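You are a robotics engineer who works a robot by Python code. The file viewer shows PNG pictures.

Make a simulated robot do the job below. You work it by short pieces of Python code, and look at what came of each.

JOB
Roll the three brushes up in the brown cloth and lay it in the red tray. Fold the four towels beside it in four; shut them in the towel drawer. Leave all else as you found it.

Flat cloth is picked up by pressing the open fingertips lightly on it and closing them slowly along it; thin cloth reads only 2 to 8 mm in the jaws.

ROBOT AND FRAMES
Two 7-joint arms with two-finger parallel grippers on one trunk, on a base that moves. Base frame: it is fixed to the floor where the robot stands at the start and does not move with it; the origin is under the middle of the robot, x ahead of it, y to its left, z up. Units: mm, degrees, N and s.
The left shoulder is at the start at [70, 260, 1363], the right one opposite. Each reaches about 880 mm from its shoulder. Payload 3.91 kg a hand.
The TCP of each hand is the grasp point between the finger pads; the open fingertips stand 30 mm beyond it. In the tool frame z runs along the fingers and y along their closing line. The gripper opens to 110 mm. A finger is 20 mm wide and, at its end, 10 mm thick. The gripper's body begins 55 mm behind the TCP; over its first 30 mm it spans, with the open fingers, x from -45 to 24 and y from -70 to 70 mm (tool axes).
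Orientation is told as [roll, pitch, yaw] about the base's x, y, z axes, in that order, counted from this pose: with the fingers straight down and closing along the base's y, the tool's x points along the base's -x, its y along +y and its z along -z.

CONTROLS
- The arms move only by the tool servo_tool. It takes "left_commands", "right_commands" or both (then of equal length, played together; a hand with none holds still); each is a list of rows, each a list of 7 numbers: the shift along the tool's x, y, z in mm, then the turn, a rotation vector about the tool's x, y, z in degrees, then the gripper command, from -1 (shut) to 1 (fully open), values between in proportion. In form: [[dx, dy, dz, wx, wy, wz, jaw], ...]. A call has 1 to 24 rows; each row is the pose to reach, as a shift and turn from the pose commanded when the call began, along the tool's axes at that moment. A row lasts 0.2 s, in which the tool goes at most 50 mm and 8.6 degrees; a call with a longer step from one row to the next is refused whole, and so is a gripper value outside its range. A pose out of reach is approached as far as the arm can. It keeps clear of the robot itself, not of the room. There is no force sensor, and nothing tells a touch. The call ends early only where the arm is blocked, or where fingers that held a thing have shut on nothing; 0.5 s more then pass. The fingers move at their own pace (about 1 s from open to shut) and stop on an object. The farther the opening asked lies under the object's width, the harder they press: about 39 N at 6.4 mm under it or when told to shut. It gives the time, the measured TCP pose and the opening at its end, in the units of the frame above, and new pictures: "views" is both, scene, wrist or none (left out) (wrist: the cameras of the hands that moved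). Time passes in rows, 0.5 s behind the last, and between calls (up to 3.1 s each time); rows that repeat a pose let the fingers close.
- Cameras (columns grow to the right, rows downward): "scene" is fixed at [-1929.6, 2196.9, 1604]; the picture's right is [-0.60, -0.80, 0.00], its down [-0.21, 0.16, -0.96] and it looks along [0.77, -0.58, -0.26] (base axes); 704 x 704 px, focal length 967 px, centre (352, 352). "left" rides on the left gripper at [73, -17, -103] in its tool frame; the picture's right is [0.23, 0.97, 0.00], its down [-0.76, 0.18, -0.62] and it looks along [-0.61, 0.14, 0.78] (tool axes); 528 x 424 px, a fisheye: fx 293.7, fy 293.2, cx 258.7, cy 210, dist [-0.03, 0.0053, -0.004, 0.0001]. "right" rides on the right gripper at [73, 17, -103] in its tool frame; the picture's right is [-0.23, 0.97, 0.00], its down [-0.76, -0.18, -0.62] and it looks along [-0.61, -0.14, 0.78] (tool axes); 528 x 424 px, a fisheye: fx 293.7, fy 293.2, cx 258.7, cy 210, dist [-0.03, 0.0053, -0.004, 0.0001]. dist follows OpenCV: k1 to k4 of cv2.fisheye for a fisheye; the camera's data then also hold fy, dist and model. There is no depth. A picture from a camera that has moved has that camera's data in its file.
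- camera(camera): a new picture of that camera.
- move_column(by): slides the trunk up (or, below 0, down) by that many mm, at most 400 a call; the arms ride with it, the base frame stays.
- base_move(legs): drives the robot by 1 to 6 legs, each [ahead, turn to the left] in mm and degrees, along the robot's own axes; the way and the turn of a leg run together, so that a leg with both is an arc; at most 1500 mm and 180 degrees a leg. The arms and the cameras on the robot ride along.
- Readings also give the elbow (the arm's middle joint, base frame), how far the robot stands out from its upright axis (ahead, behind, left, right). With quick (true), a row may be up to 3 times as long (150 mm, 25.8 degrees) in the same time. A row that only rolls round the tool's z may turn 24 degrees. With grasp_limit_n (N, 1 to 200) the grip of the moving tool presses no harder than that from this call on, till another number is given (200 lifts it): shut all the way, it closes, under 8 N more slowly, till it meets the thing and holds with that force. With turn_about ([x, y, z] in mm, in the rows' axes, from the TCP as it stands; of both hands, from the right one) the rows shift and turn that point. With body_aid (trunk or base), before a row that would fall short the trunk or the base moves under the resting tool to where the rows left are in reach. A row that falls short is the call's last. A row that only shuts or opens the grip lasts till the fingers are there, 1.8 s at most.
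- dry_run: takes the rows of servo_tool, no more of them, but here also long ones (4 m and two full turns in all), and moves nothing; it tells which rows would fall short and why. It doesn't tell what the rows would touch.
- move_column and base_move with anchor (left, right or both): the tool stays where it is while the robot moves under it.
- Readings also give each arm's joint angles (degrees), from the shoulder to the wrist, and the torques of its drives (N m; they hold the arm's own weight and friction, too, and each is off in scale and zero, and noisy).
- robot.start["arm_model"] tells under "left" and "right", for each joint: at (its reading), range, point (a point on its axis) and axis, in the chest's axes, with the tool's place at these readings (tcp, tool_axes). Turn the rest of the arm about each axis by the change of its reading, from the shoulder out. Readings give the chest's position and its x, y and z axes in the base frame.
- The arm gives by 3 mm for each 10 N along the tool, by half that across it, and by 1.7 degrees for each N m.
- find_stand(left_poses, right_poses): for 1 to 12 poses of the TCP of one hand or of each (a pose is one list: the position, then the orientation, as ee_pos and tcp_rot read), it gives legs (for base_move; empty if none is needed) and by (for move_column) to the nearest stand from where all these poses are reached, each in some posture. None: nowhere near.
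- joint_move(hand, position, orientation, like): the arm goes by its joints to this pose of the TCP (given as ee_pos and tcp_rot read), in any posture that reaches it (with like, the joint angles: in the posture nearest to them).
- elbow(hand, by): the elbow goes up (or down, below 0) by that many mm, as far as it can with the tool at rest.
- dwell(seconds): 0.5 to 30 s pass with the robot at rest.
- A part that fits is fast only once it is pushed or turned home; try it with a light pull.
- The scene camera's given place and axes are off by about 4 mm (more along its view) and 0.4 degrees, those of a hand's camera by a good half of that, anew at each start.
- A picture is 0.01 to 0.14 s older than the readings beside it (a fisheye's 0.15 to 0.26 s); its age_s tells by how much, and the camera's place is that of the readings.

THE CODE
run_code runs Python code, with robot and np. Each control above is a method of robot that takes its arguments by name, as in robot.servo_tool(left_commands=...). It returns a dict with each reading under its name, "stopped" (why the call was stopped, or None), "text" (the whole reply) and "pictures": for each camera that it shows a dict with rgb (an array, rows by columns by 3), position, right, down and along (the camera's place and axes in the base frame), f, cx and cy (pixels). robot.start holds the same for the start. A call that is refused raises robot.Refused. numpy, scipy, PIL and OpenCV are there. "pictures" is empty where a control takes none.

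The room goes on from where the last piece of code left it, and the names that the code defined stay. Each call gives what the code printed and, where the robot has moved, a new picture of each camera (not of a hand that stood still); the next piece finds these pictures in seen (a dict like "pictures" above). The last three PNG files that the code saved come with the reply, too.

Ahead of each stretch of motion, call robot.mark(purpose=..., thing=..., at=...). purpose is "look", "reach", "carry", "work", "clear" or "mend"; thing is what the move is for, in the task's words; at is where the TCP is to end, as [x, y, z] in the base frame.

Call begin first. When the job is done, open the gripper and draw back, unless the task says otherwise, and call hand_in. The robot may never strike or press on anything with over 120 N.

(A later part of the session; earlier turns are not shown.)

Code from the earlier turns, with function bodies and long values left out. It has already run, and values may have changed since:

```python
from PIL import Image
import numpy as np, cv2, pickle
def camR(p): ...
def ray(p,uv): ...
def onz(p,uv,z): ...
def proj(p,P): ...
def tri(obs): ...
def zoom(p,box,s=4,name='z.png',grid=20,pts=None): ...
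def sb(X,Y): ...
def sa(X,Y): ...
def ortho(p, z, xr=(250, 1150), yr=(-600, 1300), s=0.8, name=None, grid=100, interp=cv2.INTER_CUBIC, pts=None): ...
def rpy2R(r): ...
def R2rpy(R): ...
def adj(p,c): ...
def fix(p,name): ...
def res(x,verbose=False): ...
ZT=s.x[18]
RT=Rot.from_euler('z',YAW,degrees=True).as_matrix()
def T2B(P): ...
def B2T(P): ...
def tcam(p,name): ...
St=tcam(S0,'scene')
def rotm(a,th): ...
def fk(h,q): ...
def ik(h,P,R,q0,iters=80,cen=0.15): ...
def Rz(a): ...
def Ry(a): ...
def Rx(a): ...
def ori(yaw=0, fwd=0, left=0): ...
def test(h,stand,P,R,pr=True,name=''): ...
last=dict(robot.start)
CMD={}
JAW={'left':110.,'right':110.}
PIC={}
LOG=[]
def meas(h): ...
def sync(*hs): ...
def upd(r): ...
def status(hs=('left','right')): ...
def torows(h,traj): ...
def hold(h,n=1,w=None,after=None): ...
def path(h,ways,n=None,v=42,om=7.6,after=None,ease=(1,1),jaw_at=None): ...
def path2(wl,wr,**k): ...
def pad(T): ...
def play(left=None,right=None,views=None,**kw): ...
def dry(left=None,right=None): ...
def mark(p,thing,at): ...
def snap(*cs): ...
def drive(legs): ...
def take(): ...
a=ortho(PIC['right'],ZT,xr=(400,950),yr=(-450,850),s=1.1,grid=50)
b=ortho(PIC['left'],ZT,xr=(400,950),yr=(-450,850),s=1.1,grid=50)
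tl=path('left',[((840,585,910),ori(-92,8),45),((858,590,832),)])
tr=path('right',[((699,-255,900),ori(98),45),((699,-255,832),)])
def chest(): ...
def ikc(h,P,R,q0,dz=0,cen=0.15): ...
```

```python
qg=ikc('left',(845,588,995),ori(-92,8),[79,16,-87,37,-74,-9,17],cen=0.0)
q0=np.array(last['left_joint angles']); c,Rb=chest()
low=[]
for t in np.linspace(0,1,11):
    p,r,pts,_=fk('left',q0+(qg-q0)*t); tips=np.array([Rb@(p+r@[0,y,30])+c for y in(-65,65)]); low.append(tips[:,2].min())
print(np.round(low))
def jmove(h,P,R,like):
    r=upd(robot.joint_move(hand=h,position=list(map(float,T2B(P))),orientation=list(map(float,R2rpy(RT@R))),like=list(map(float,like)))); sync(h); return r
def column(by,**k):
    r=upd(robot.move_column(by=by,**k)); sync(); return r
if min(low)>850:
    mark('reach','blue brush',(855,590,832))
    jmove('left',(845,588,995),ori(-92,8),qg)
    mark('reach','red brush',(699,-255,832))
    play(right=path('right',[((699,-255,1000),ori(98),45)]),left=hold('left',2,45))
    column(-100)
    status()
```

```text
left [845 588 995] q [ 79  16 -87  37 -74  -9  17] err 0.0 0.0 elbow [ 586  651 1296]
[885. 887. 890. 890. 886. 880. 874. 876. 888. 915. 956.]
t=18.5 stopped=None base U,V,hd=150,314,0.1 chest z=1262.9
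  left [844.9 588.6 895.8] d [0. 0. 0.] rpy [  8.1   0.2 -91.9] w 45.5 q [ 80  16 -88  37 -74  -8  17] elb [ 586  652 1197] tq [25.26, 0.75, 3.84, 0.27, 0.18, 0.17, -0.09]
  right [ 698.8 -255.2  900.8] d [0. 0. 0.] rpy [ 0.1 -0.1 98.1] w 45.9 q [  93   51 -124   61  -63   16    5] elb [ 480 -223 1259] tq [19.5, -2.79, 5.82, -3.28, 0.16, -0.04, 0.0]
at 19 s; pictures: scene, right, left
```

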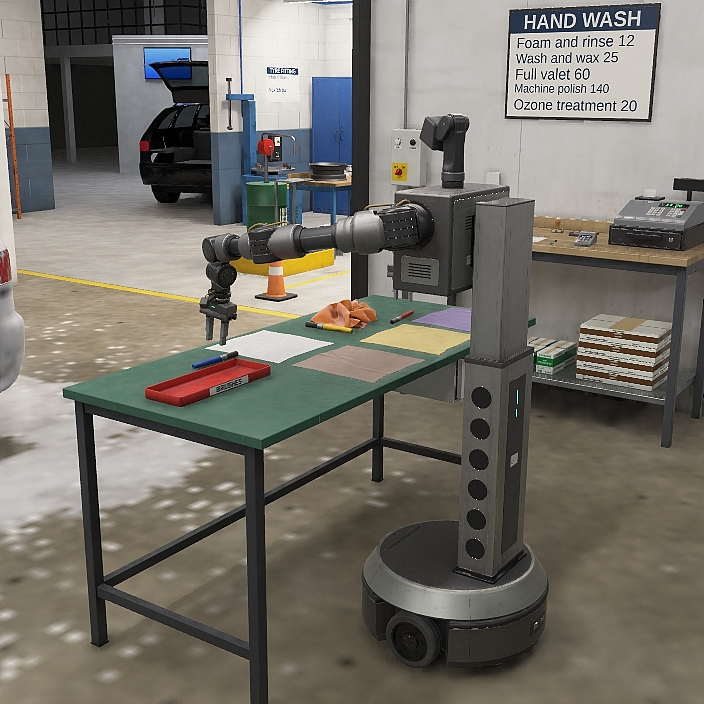

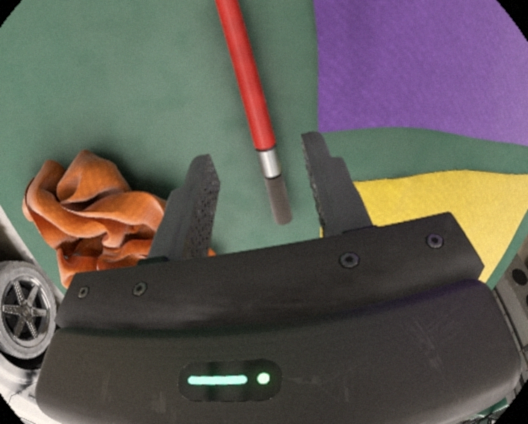

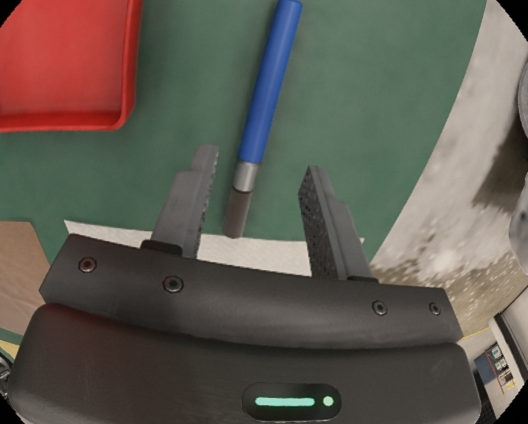

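```python
take()
p=PIC['right']; a=onz(p,[(216,2),(239,2),(254,149),(275,146),(284,222)],807);print(a,np.linalg.norm(a[0]-a[1]),np.linalg.norm(a[2]-a[3]))
p=PIC['left']; a=onz(p,[(279,2),(302,4),(238,160),(262,163),(232,236)],808);print(a,np.linalg.norm(a[0]-a[1]),np.linalg.norm(a[2]-a[3]))
print(tri([(PIC['left'],(64,220)),(St,(278,363.2))]))
print(tri([(PIC['right'],(319,131)),(St,(410.5,321))]))
a=ortho(PIC['right'],807,xr=(600,1000),yr=(-400,0),s=2,grid=50)
b=ortho(PIC['left'],808,xr=(650,1050),yr=(400,800),s=2,grid=50)
Image.fromarray(np.hstack([b,a])).save('a.png')
zoom(PIC['right'],(10,130,220,300),6,'b.png',20);
```

```text
[[ 718.6 -339.1  807. ]
 [ 704.3 -337.   807. ]
 [ 705.2 -228.9  807. ]
 [ 689.4 -230.   807. ]
 [ 685.7 -154.8  807. ]] 14.424619011217356 15.756205559356715
[[850.2 676.5 808. ]
 [864.2 678.7 808. ]
 [845.1 562.1 808. ]
 [863.1 561.6 808. ]
 [851.4 485.6 808. ]] 14.214394409386285 17.992766914135192
(array([691.4, 485.1, 800.8]), [array([ 0.3, -0.6]), array([ 0.1, -0.2])])
(array([ 654.8, -237.2,  799.8]), [array([ 0.4, -0.2]), array([-0.1, -0. ])])
at 19 s; pictures: a.png, b.png
```

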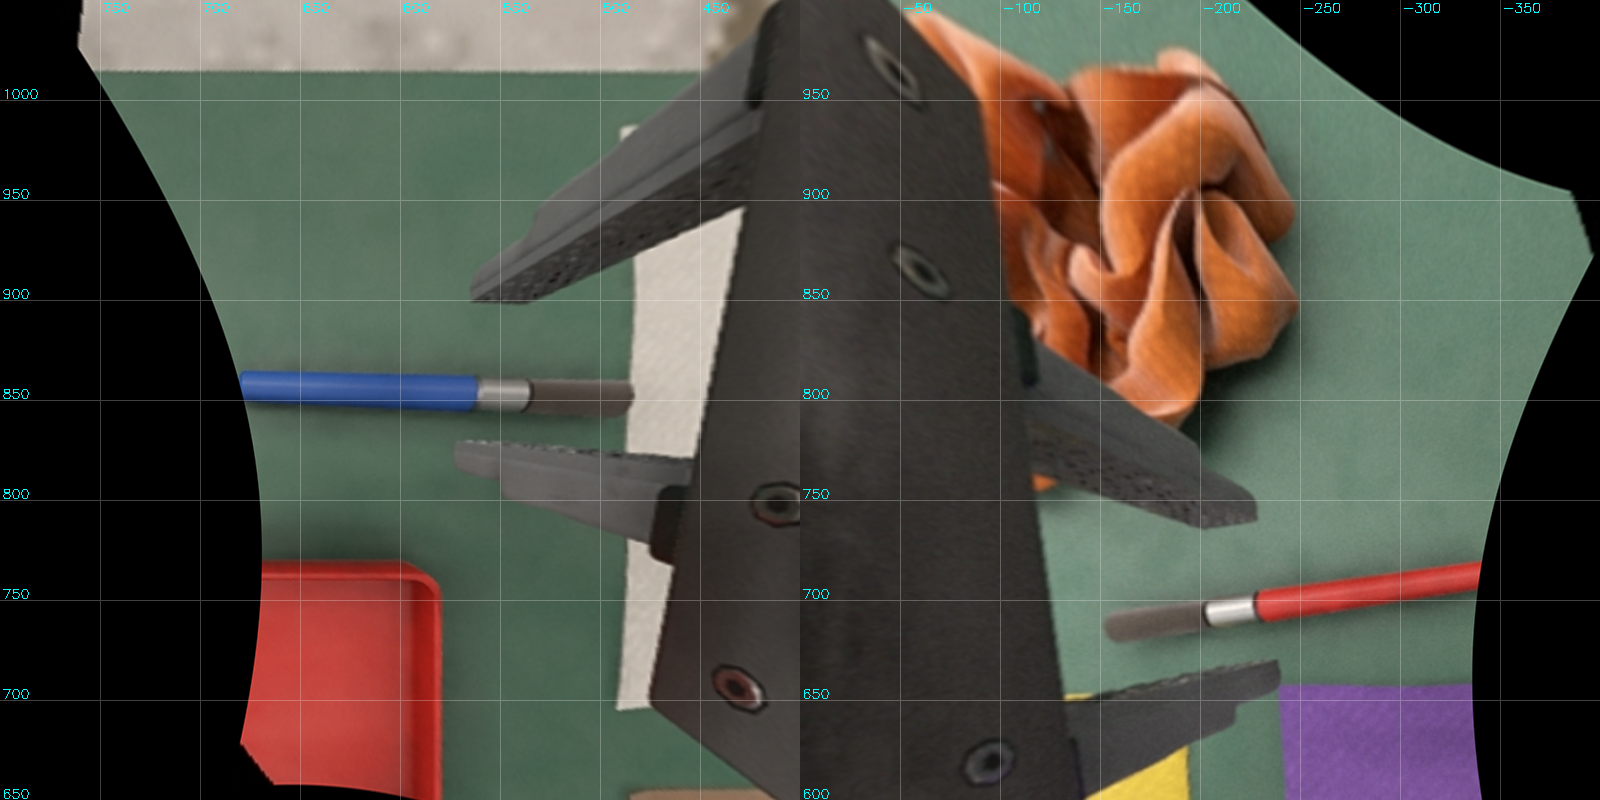

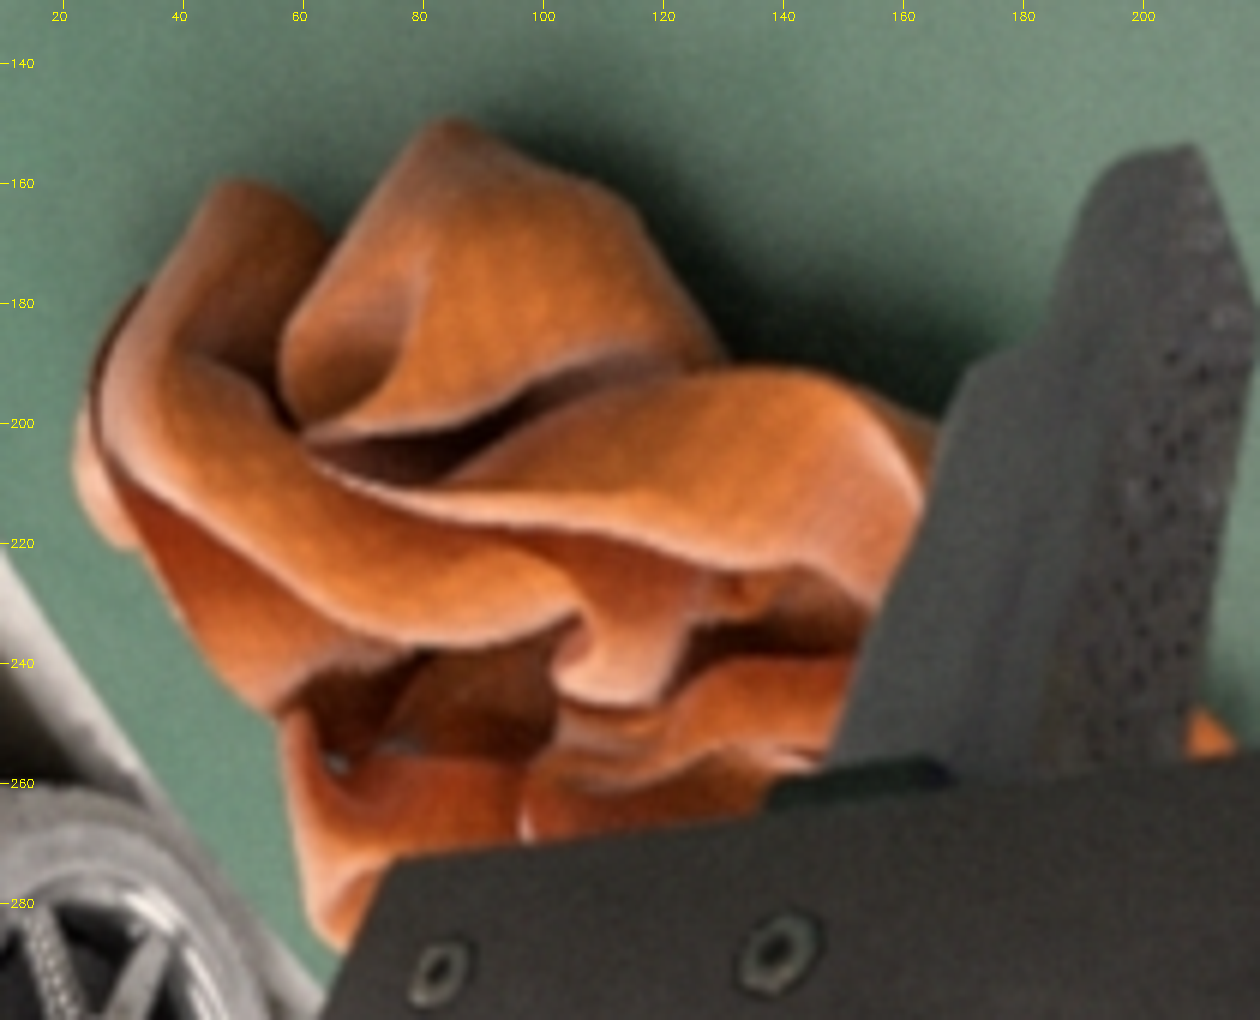

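```python
def tip2tcp(P,R): return np.array(P,float)-R[:,2]*30
Rl=ori(-91.5,3); Rr=ori(97.4)
tl=path('left',[(tip2tcp((854,583,825),Rl),Rl,38),(tip2tcp((854.7,583,802.5),Rl),)],v=25)
tr=path('right',[(tip2tcp((700,-250,825),Rr),Rr,38),(tip2tcp((700,-250,801.5),Rr),)],v=25)
dry(left=tl,right=tr)
mark('reach','red and blue brushes',(700,-250,832))
T,n=pad({'left':tl,'right':tr})
play(left=T['left']+hold('left',2,0,T['left']),right=T['right']+hold('right',2,0,T['right']),grasp_limit_n=15)
status()
```

```text
every row is in reach
t=22.3 stopped=None base U,V,hd=150,314,0.1 chest z=1263.1
  left [852.6 582.5 832.1] d [-0.5 -0.5 -0.4] rpy [  2.9  -0.1 -91.6] w 18.5 q [  79    2 -147   21  -45   43   44] elb [ 587  570 1166] tq [25.78, 0.52, 0.29, -5.92, -0.14, 0.16, -0.06]
  right [ 700.5 -250.4  830.7] d [ 0.5 -0.4 -0.8] rpy [-0.2  0.  97.3] w 15.9 q [  83   48 -123   54  -55   17    6] elb [ 493 -206 1213] tq [20.28, 0.28, 5.11, -3.34, 0.05, -0.06, 0.02]
at 22 s; pictures: scene, right, left
```

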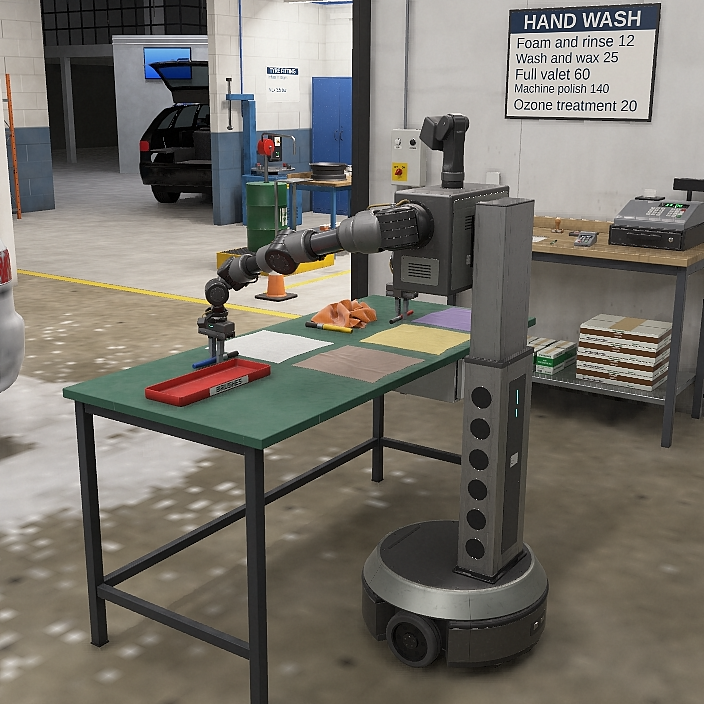

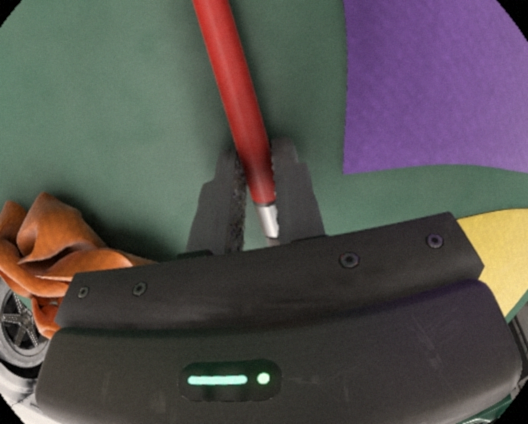

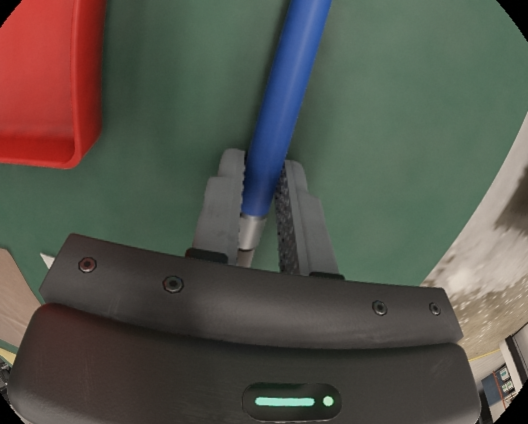

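```python
tr=path('right',[((698,-240,872),),((560,220,885),ori(91)),((518,327,858),ori(90)),((518,328,835),)],v=40)
tl=path('left',[((850,583,880),),((650,590,900),ori(-90))],n=len(tr))
dry(left=tl,right=tr)
mark('carry','red brush',(518,328,835))
play(left=tl,right=tr)
status()
```

```text
every row is in reach
t=26.8 stopped=None base U,V,hd=150,314,0.1 chest z=1262.7
  left [650.4 590.3 898.9] d [ 0.4  0.3 -1.1] rpy [ -0.2  -0.2 -89.9] w 18.5 q [  91   36 -113  102  -68   -4   65] elb [ 542  777 1255] tq [20.0, 0.32, 7.28, -0.57, -0.12, 0.2, -0.09]
  right [519.4 328.1 833.3] d [ 1.4  0.1 -1.7] rpy [-0.1  0.  89.8] w 15.9 q [  82   -6 -116  101  -67  -13  107] elb [ 588  126 1195] tq [19.12, -1.48, 7.7, 0.81, 0.02, -0.07, 0.09]
at 27 s; pictures: scene, right, left
```

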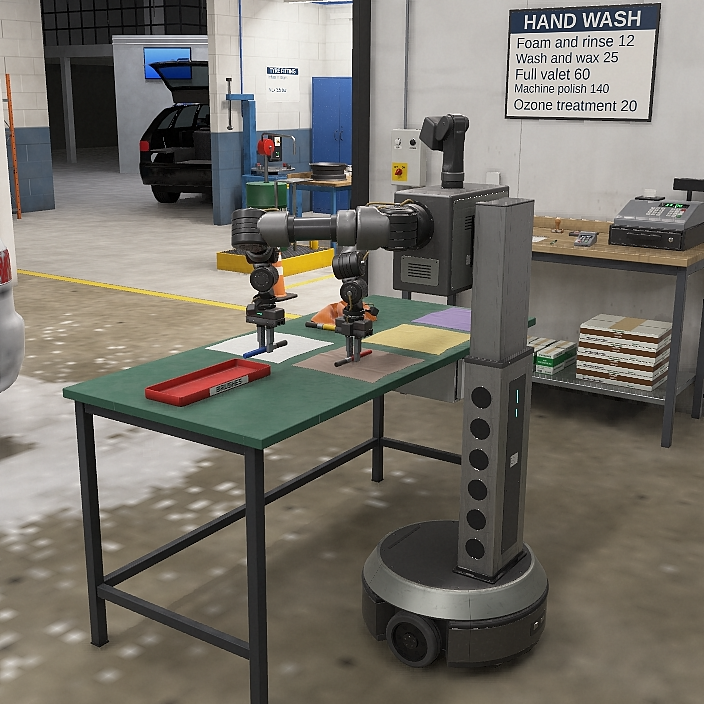

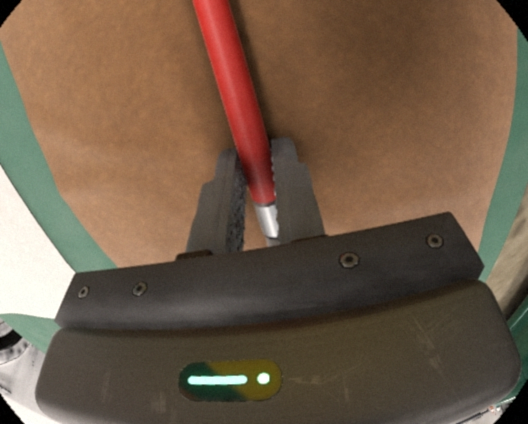

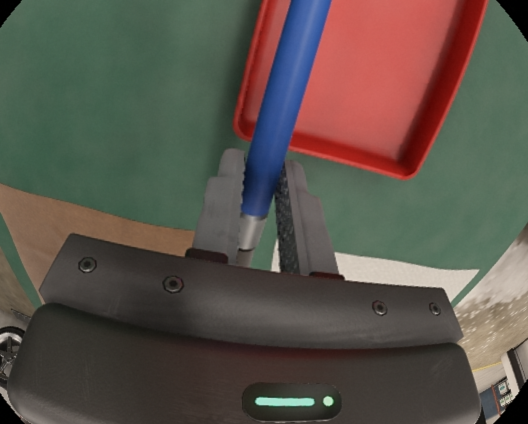

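```python
mark('clear','red brush',(518,328,890))
play(right=hold('right',1,30))
tr=path('right',[((519,326,880),None,34),((680,120,925),ori(45),38),((821,44,915),ori(3),38)],v=42)
tl=hold('left',7); tl+=path('left',[((570,400,885),),((550,328,862),),((550,328,837),)],after=tl,v=32)
dry(left=tl,right=tr)
mark('carry','blue brush',(550,328,837))
play(left=tl,right=tr)
status()
```

```text
every row is in reach
t=31.7 stopped=None base U,V,hd=150,314,0.1 chest z=1263.4
  left [550.  327.9 836.2] d [ 0.  -0.1 -0.8] rpy [ -0.2  -0.2 -89.9] w 18.5 q [  82   -1 -114  100  -67  -12  100] elb [ 592  539 1196] tq [18.84, 0.02, 7.07, 0.56, -0.12, 0.22, -0.06]
  right [821.4  43.7 914.5] d [ 0.4 -0.3 -0.5] rpy [-0.1 -0.1  3.1] w 38.9 q [  89   14 -116   43  -71   18  119] elb [ 595   -9 1242] tq [26.17, -1.41, 5.32, -3.03, 0.11, 0.04, -0.02]
at 32 s; pictures: scene, right, left
```

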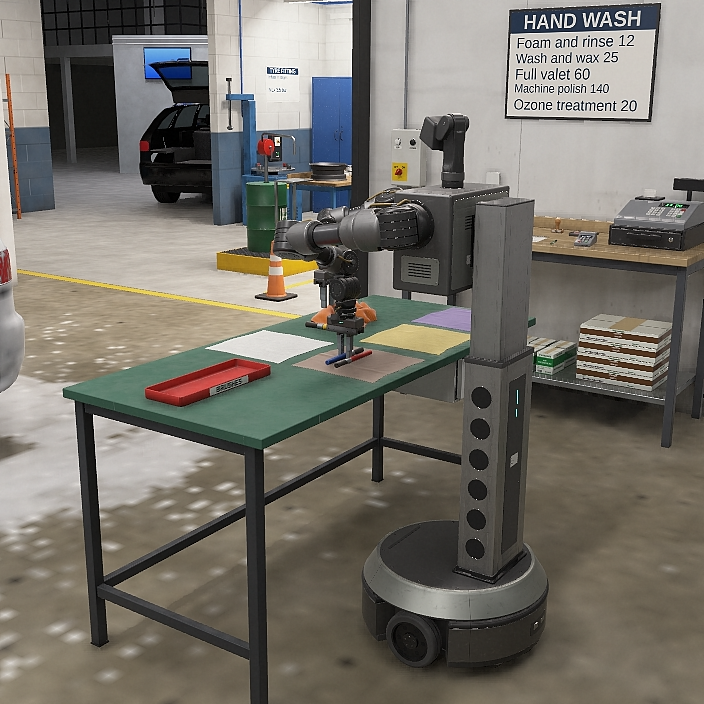

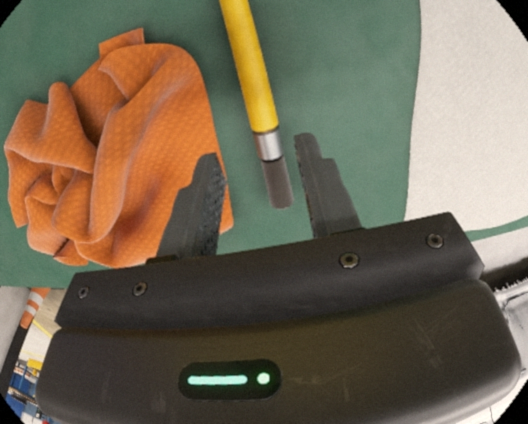

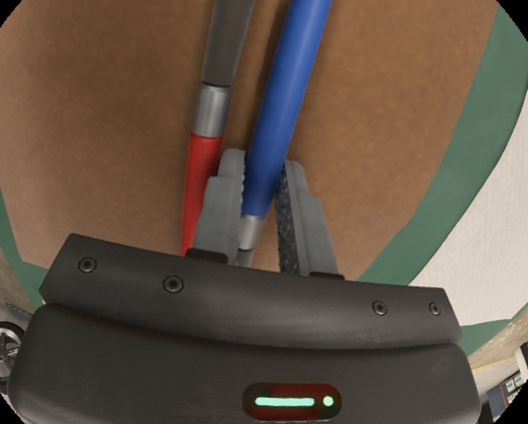

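```python
take()
PO1=PIC['right']
p=PIC['right']; a=onz(p,[(219,1),(247,1),(252,131),(278,127),(283,207)],809);print(a,np.linalg.norm(a[0]-a[1]),np.linalg.norm(a[2]-a[3]))
p=PIC['left']; a=onz(p,[(215,2),(255,2),(191,135),(222,139),(181,250)],809);print(a)
ortho(PIC['right'],805,xr=(650,1050),yr=(-300,200),s=2.5,grid=50,name='a.png')
zoom(PIC['right'],(0,15,250,290),5,'b.png',20);
```

```text
[[735.   32.5 809. ]
 [739.   50.6 809. ]
 [837.   35.9 809. ]
 [837.1  55.9 809. ]
 [914.4  49.6 809. ]] 18.534384255191387 20.00445840291106
[[511.7 406.4 809. ]
 [527.6 409.4 809. ]
 [511.6 342.8 809. ]
 [526.6 343.6 809. ]
 [512.2 262.2 809. ]]
at 32 s; pictures: a.png, b.png
```

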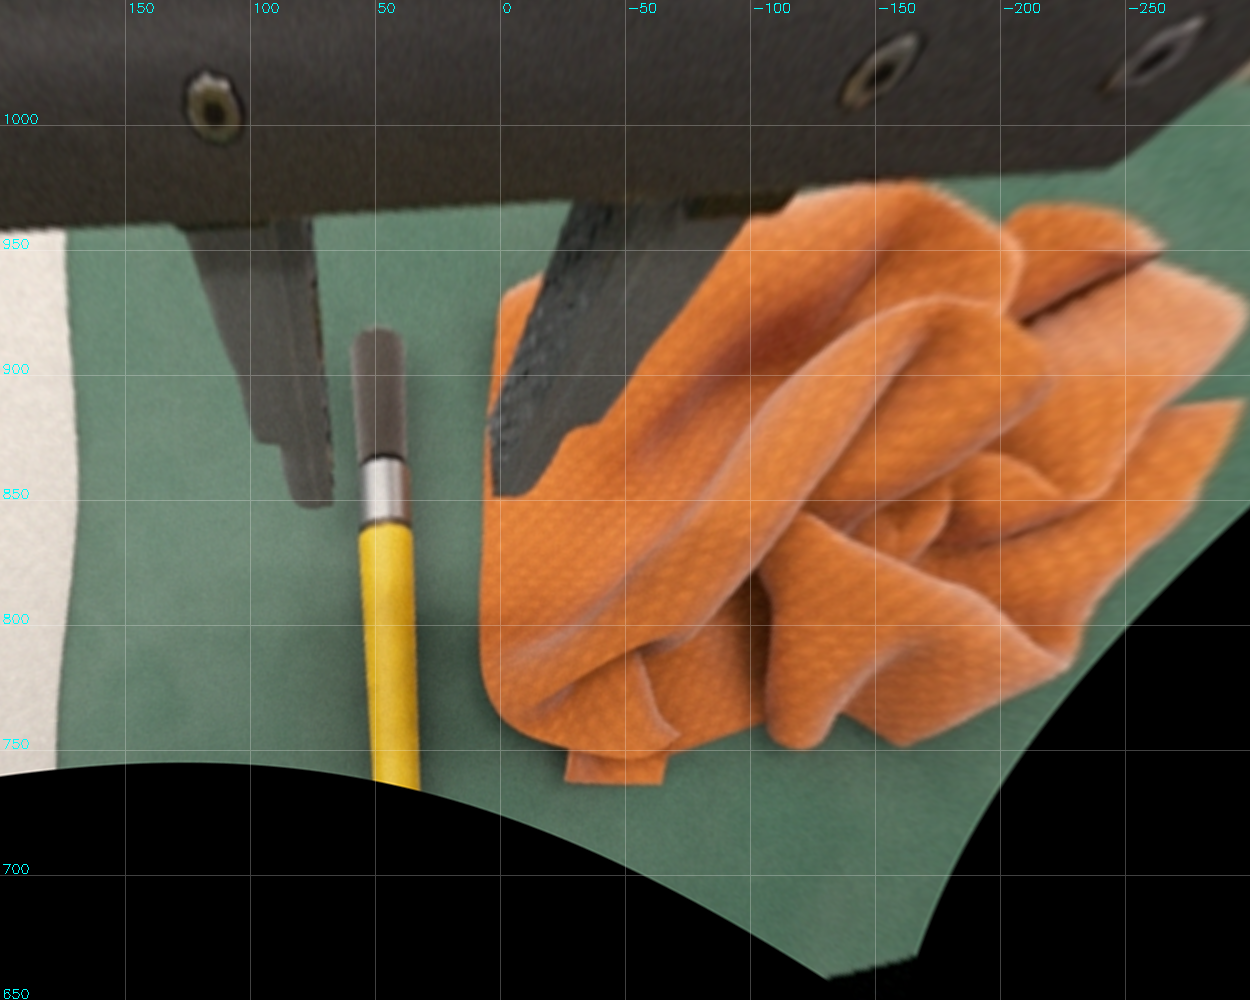

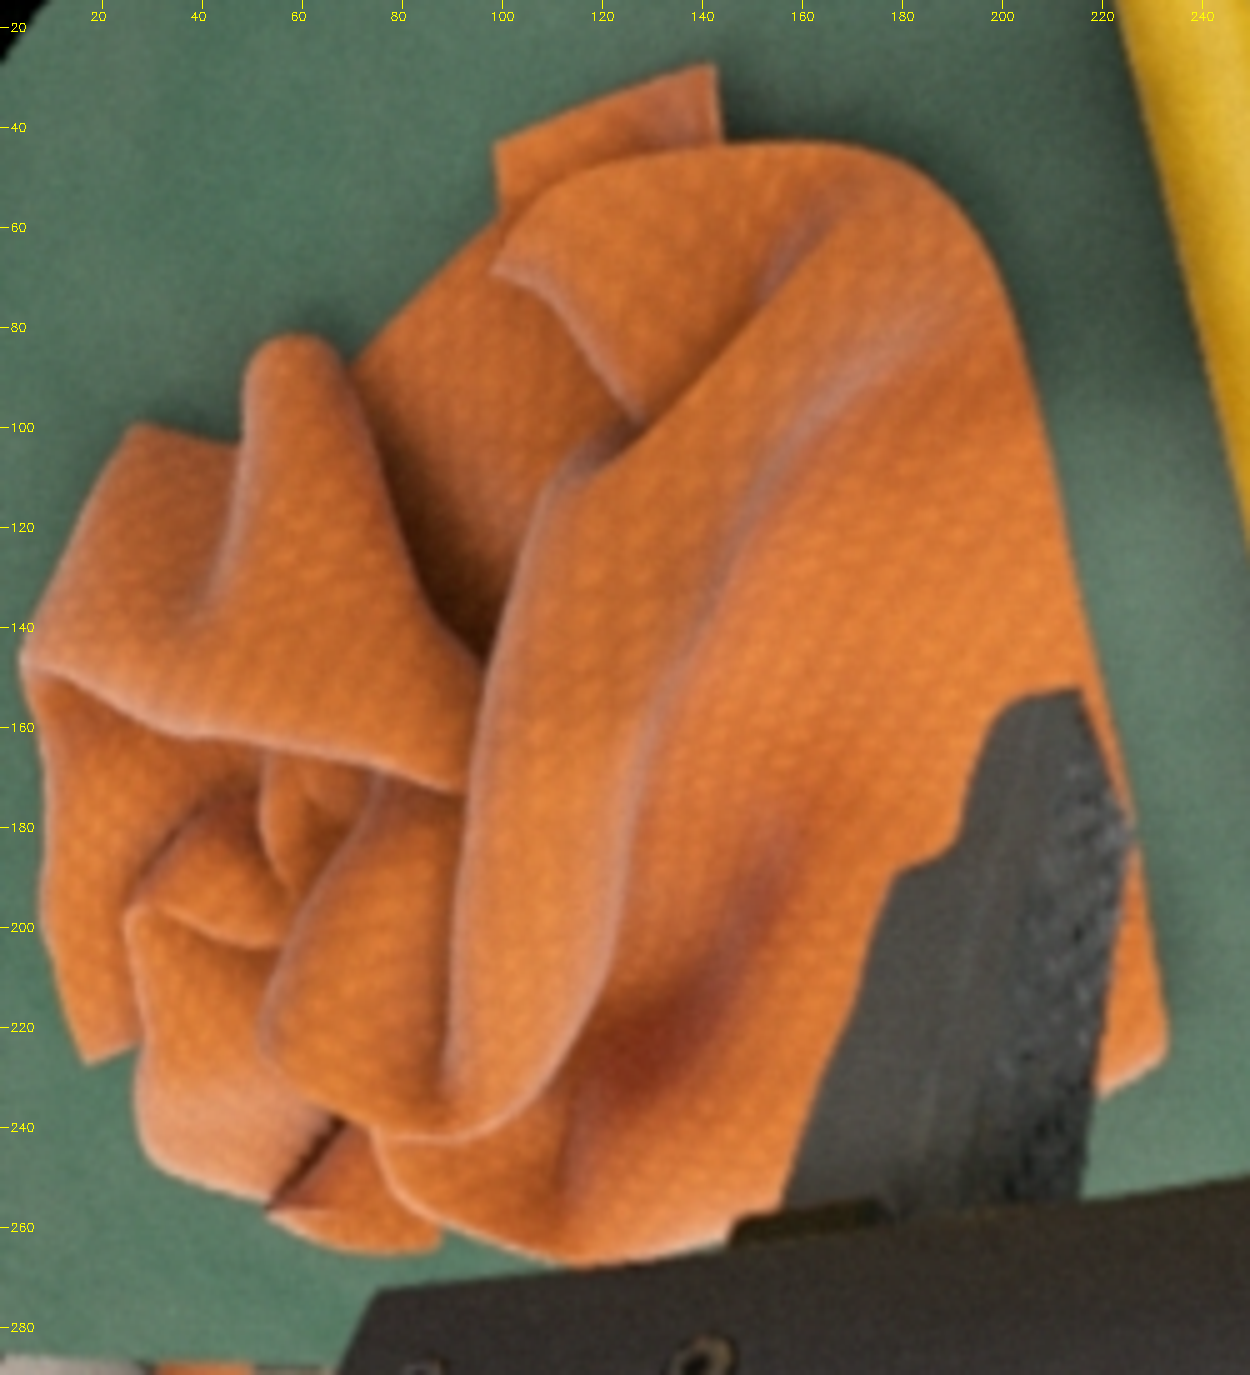

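```python
tl=hold('left',2,25); tl+=path('left',[((550,330,875),),((610,540,905),ori(-90),50)],after=tl,v=35)
Rr=ori(2.5)
tr=path('right',[((819,45.2,862),Rr,38),((819,45.2,835),)],v=25); tr+=hold('right',2,0,tr)
mark('reach','yellow brush',(819,45,835))
play(left=tl,right=tr)
status()
if last['right_grip_width']>16:
    tr=path('right',[((817,46,885),),((640,220,900),ori(55)),((535,326,878),ori(90)),((534.5,328,855),)],v=38)
    dry(right=tr)
    mark('carry','yellow brush',(534,328,853))
    play(right=tr); status(); snap('left')
```

```text
t=34.5 stopped=None base U,V,hd=150,314,0.1 chest z=1263.0
  left [610.4 540.4 904.1] d [ 0.4  0.4 -0.9] rpy [ -0.2   0.1 -90. ] w 48.5 q [  93   31 -116  112  -67   -6   79] elb [ 559  747 1266] tq [19.87, 1.32, 6.16, 0.28, -0.11, 0.13, -0.05]
  right [820.   45.2 834.4] d [ 1.   0.  -0.6] rpy [-0.2 -0.3  2.5] w 20.7 q [  80    8 -120   30  -64   20  116] elb [ 590   26 1180] tq [26.09, -0.64, 3.47, -3.12, 0.02, -0.08, 0.07]
every row is in reach
t=38.1 stopped=None base U,V,hd=150,314,0.1 chest z=1261.8
  left [610.1 540.3 904.1] d [ 0.1  0.3 -0.9] rpy [ -0.2   0.2 -90. ] w 48.5 q [  93   31 -116  112  -67   -6   79] elb [ 559  747 1266] tq [18.7, 0.42, 6.65, -0.47, -0.13, 0.19, -0.08]
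  right [535.5 328.6 853.4] d [ 1.   0.6 -1.6] rpy [-0.1  0.3 90.1] w 20.7 q [  85   -6 -115  101  -67  -10  106] elb [ 591  123 1214] tq [18.86, -2.25, 7.54, -0.47, 0.2, -0.07, 0.05]
at 38 s; pictures: scene, right, left
```

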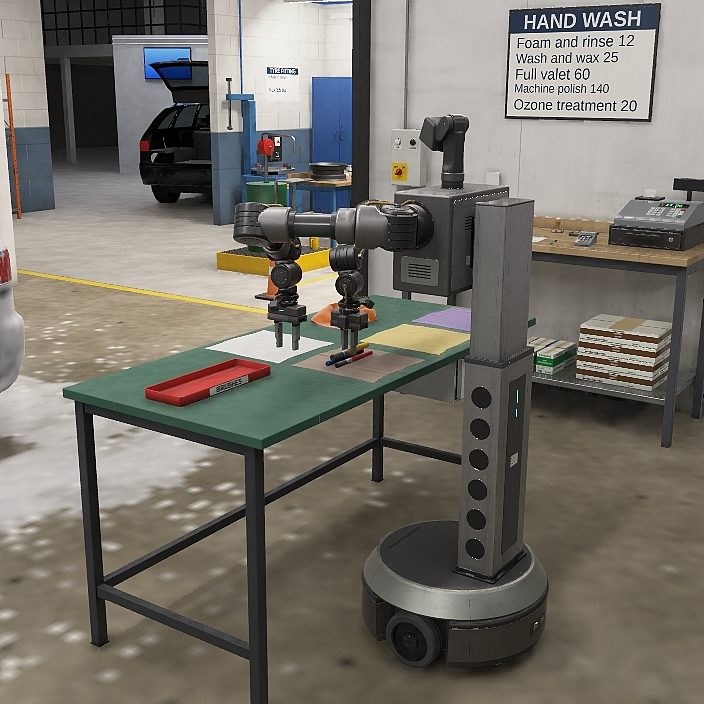

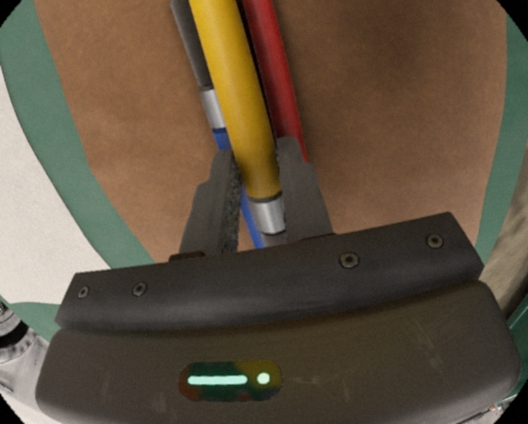

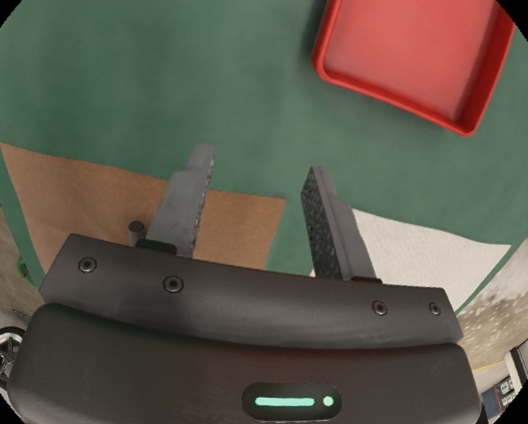

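```python
P,R=CMD['right']
tr=path('right',[(P+[-.5,0,-2],)],n=1,ease=(0,0)); tr+=hold('right',2,28,tr)
mark('clear','yellow brush',(625,240,880))
tr+=path('right',[((538,324,880),None,34),((622,240,880),None,42)],after=tr,v=35)
tl=hold('left',5); tl+=path('left',[((626,440,885),None,42)],after=tl,v=25)
play(left=tl,right=tr); status()
```

```text
t=41.2 stopped=None base U,V,hd=150,314,0.1 chest z=1267.4
  left [626.3 440.1 883.8] d [ 0.3  0.1 -1.2] rpy [ -0.2   0.3 -90. ] w 42.5 q [  89   15 -114  101  -66   -5   84] elb [ 592  648 1247] tq [21.02, 0.97, 6.85, 0.1, -0.13, 0.07, 0.01]
  right [622.9 240.1 878.4] d [ 0.9  0.1 -1.6] rpy [-0.2  0.3 90. ] w 41.4 q [  89    8 -115   97  -65   -4   89] elb [ 600   32 1246] tq [21.62, -1.5, 7.22, -0.55, -0.02, -0.08, 0.1]
at 41 s; pictures: scene, right, left
```

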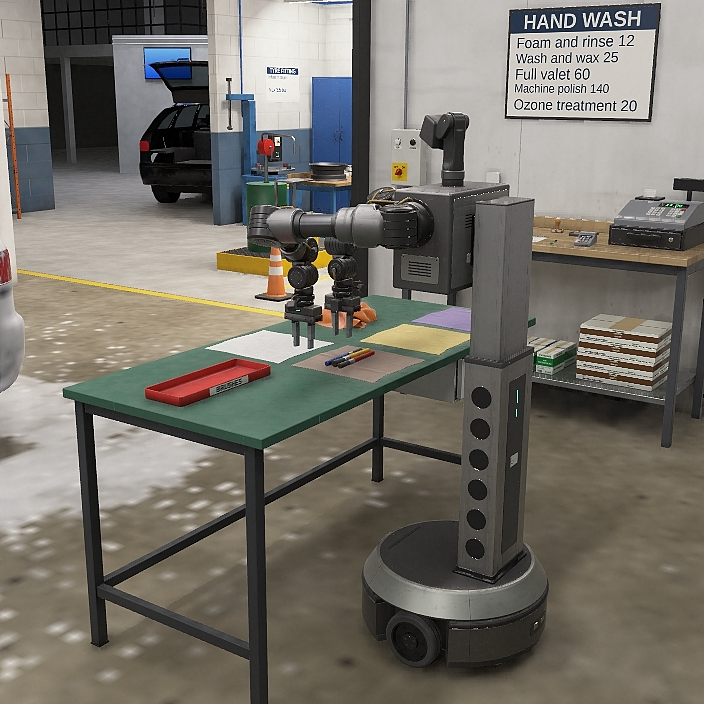

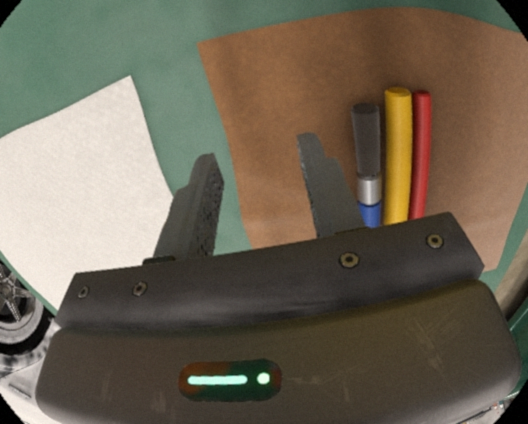

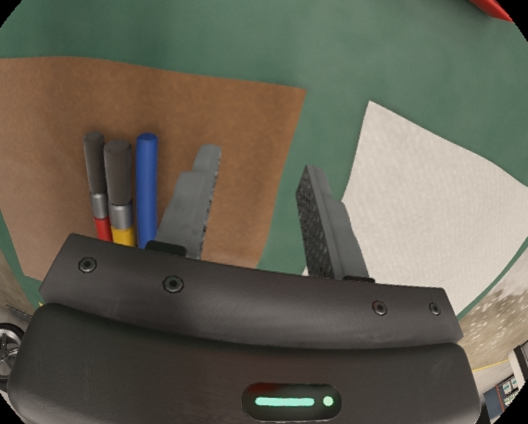

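```python
take()
def two(z=800,xr=(330,730),yl=(300,560),yr=(100,360),s=2.6,name='a.png',grid=25):
    a=ortho(PIC['left'],z,xr=xr,yr=yl,s=s,grid=grid);b=ortho(PIC['right'],z,xr=xr,yr=yr,s=s,grid=grid)
    Image.fromarray(np.hstack([a,b])).save(name)
two()
print(onz(PIC['left'],[(305,89),(288,160),(270,225),(259,265)],800))
print(onz(PIC['right'],[(198,43),(217,110),(235,185),(251,247)],800))
print(onz(PIC['left'],[(93,136),(117,143),(146,137)],810),onz(PIC['right'],[(364,107),(398,92),(422,94)],810))
```

```text
[[645.6 476.9 800. ]
 [649.1 423.7 800. ]
 [651.7 361.7 800. ]
 [654.2 310.6 800. ]]
[[646.6 177.3 800. ]
 [647.7 223.6 800. ]
 [652.  283.  800. ]
 [656.4 349.1 800. ]]
[[506.8 421.1 810. ]
 [526.9 418.2 810. ]
 [549.3 426.2 810. ]] [[555.4 236.8 810. ]
 [531.  229.2 810. ]
 [512.7 232.1 810. ]]
at 41 s; pictures: a.png
```

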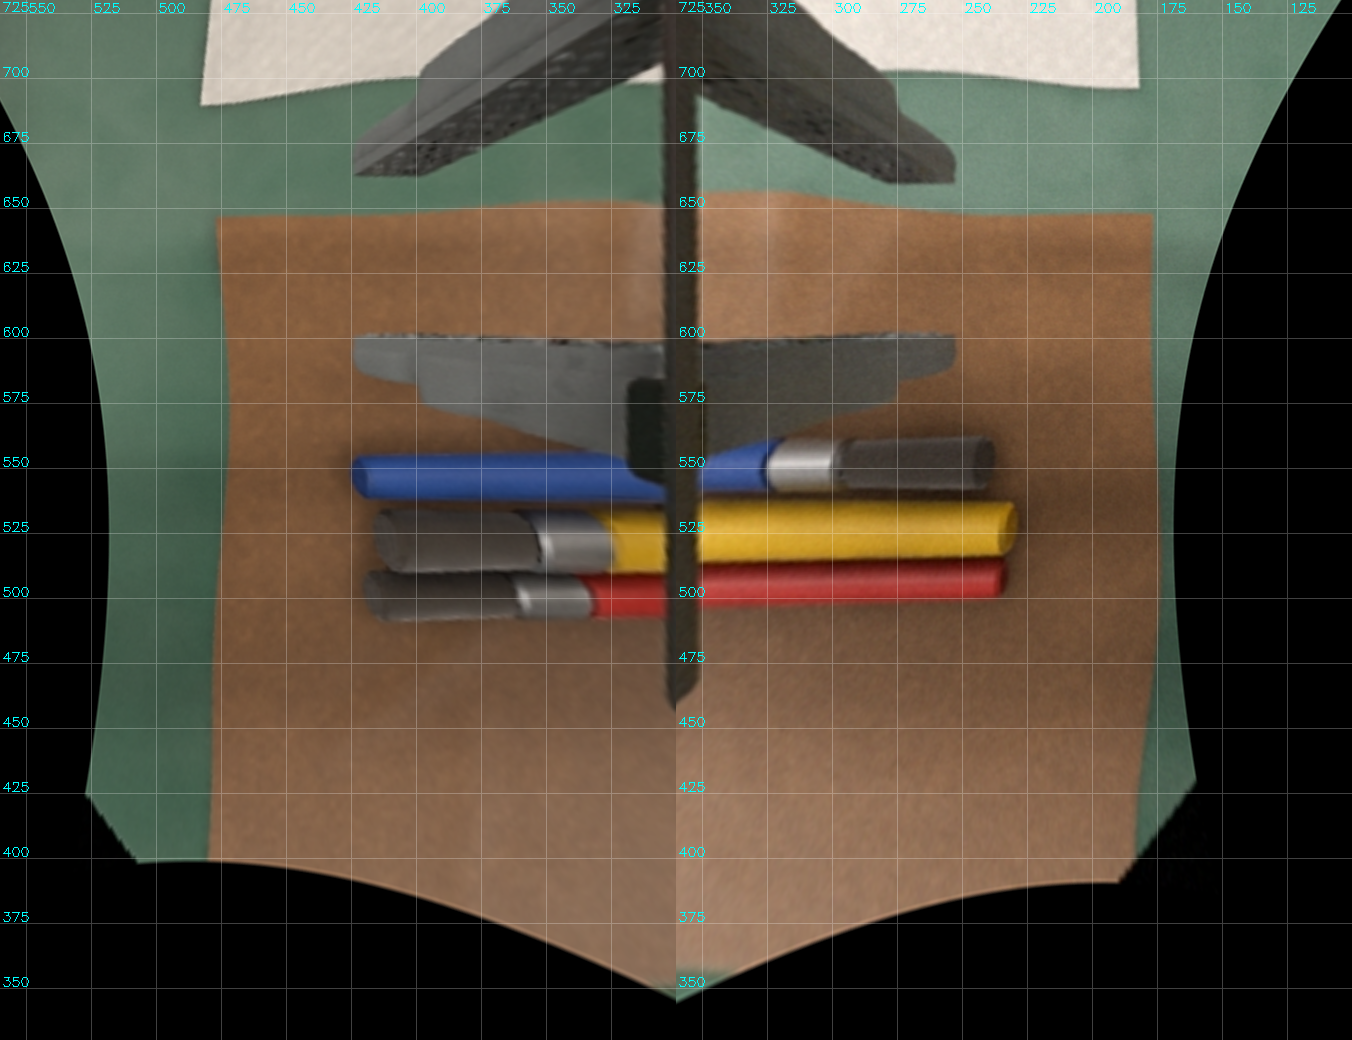

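```python
mark('reach','brown cloth',(621,413,828))
tl,tr=path2([((621,414,845),),((621,413,828.5),)],[((620,241,845),),((620,241,829),)],v=16)
play(left=tl,right=tr); status()
```

```text
t=42.7 stopped=None base U,V,hd=150,314,0.1 chest z=1267.7
  left [620.6 413.  831.4] d [-0.4 -0.   2.9] rpy [  0.1   0.2 -90. ] w 42.5 q [  82   11 -116   94  -64   -9   82] elb [ 592  618 1204] tq [16.96, -0.1, 4.42, 0.12, 0.05, 0.3, -0.07]
  right [621.3 241.5 831.2] d [1.3 0.5 2.2] rpy [-0.3  0.2 90. ] w 41.4 q [  83    7 -117   91  -62   -8   85] elb [ 596   39 1209] tq [17.85, -2.45, 5.89, -0.49, 0.29, 0.18, 0.02]
at 43 s; pictures: scene, right, left
```

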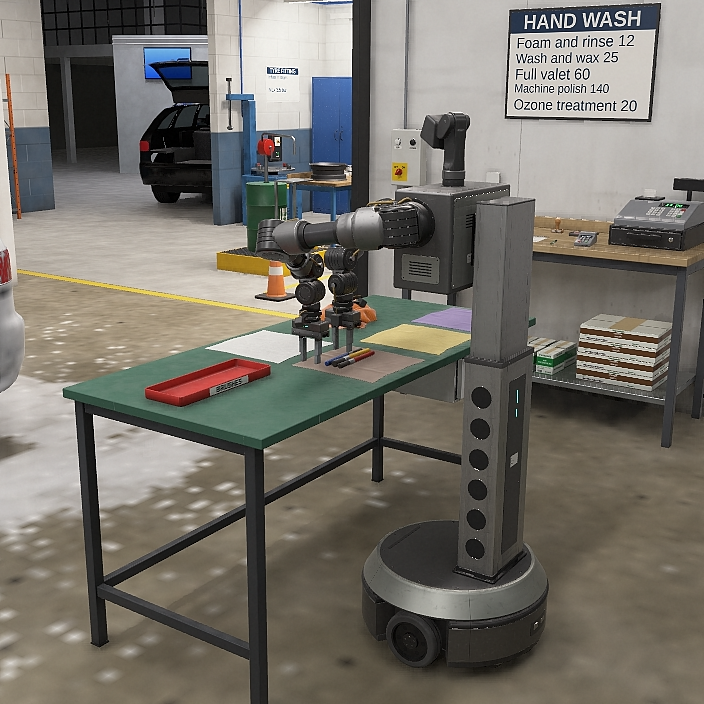

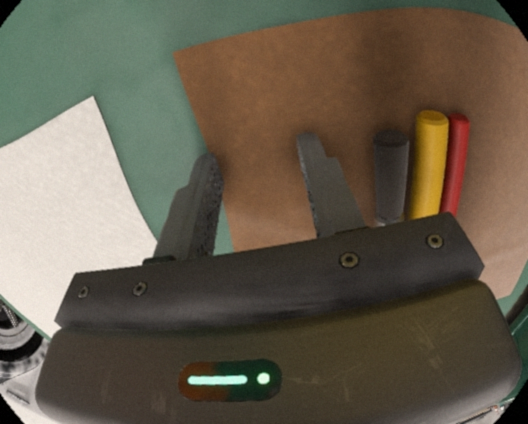

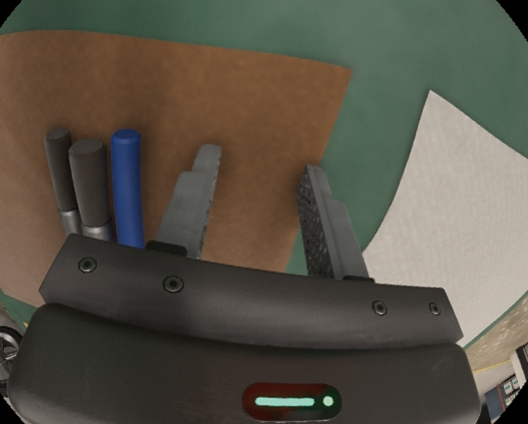

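```python
def pinch(h,shift,z=None,step=7,after=None,end=2):
    """close slowly; the TCP moves by 'shift' (whole closing) so one finger can stay put"""
    P,R,w0=after[-1] if after else (*CMD[h],JAW[h]); P=P.copy()
    if z is not None: P[2]=z
    n=int(np.ceil((w0-13)/step)); out=[]
    for i in range(1,n+1):
        w=w0+(13-w0)*i/n; out.append((P+np.array(shift,float)*(w0-w)/(w0-4),R,w))
    out+=[(P+np.array(shift,float),R,0)]*end
    return out
mark('work','brown cloth',(603,413,831))
play(left=pinch('left',[-18,0,0],830.3),right=pinch('right',[-18,0,0],830.7),grasp_limit_n=200); status()
```

```text
t=44.3 stopped=None base U,V,hd=150,314,0.1 chest z=1267.2
  left [603.5 412.6 831.5] d [ 0.5 -0.4  1.2] rpy [  0.1  -0.1 -89.9] w 2.2 q [  82   11 -115   98  -64  -11   86] elb [ 591  622 1202] tq [17.36, 0.73, 4.97, 0.92, -0.25, 0.34, -0.08]
  right [604.3 241.2 831.2] d [2.3 0.2 0.5] rpy [-0.3  0.2 90. ] w 2.2 q [  83    7 -117   96  -63  -10   88] elb [ 596   36 1207] tq [17.81, -1.7, 5.63, 0.35, 0.01, 0.24, 0.1]
at 44 s; pictures: scene, right, left
```

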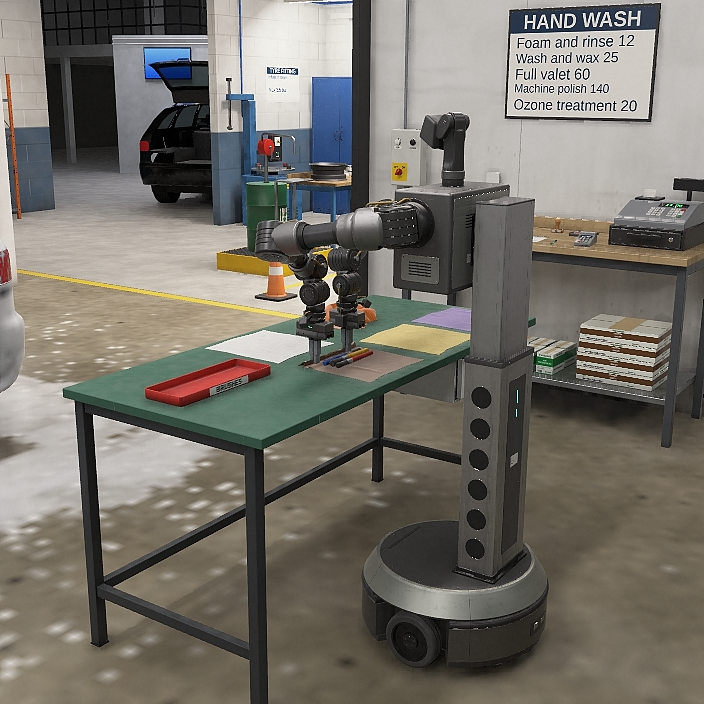

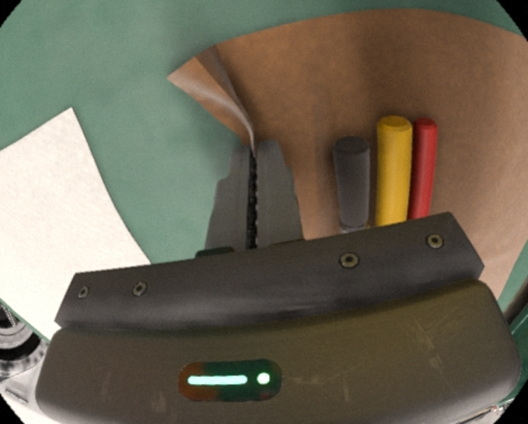

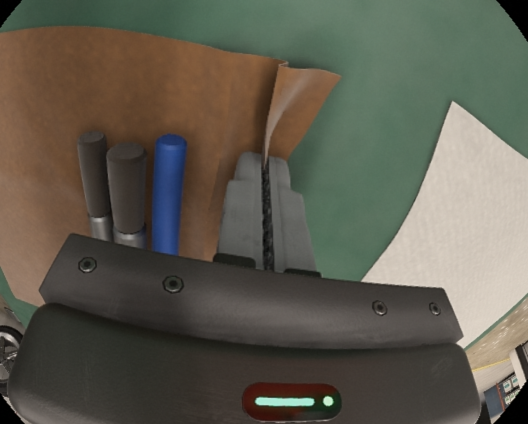

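```python
VL,VR=413,241
def both(seq,VL_=None,VR_=None):
    # seq of (Utip,Ztip,fwd[,w]) for both hands, closing line along U
    wl=[(tip2tcp((s[0],VL_ or VL,s[1]),ori(-90,s[2])),ori(-90,s[2]),s[3] if len(s)>3 else None) for s in seq]
    wr=[(tip2tcp((s[0],VR_ or VR,s[1]),ori(90,s[2])),ori(90,s[2]),s[3] if len(s)>3 else None) for s in seq]
    return wl,wr
tl,tr=path2(*both([(594,826,4),(562,847,18),(533,842,32),(514,832,42)]),v=16,om=6)
print(len(tl)); r=dry(left=tl,right=tr)
if 'every row' in r['text']:
    mark('work','brown cloth',(494,413,854))
    play(left=tl,right=tr); status()
```

```text
11
left hand would fall short: row 7, 8, 9, 10, 11 (row 7: the arm would meet the other arm; short by 6.0 mm and 2.0 degrees; another posture of the arm reaches the last pose; with body_aid the robot looks for a place from which the rows are in reach)
right hand would fall short: row 9, 10, 11 (row 9: joint 2, 5 at its end (1 is at the shoulder); short by 12.0 mm and 4.0 degrees; another posture of the arm reaches the last pose; with body_aid the robot looks for a place from which the rows are in reach)
at 44 s; pictures: scene
```

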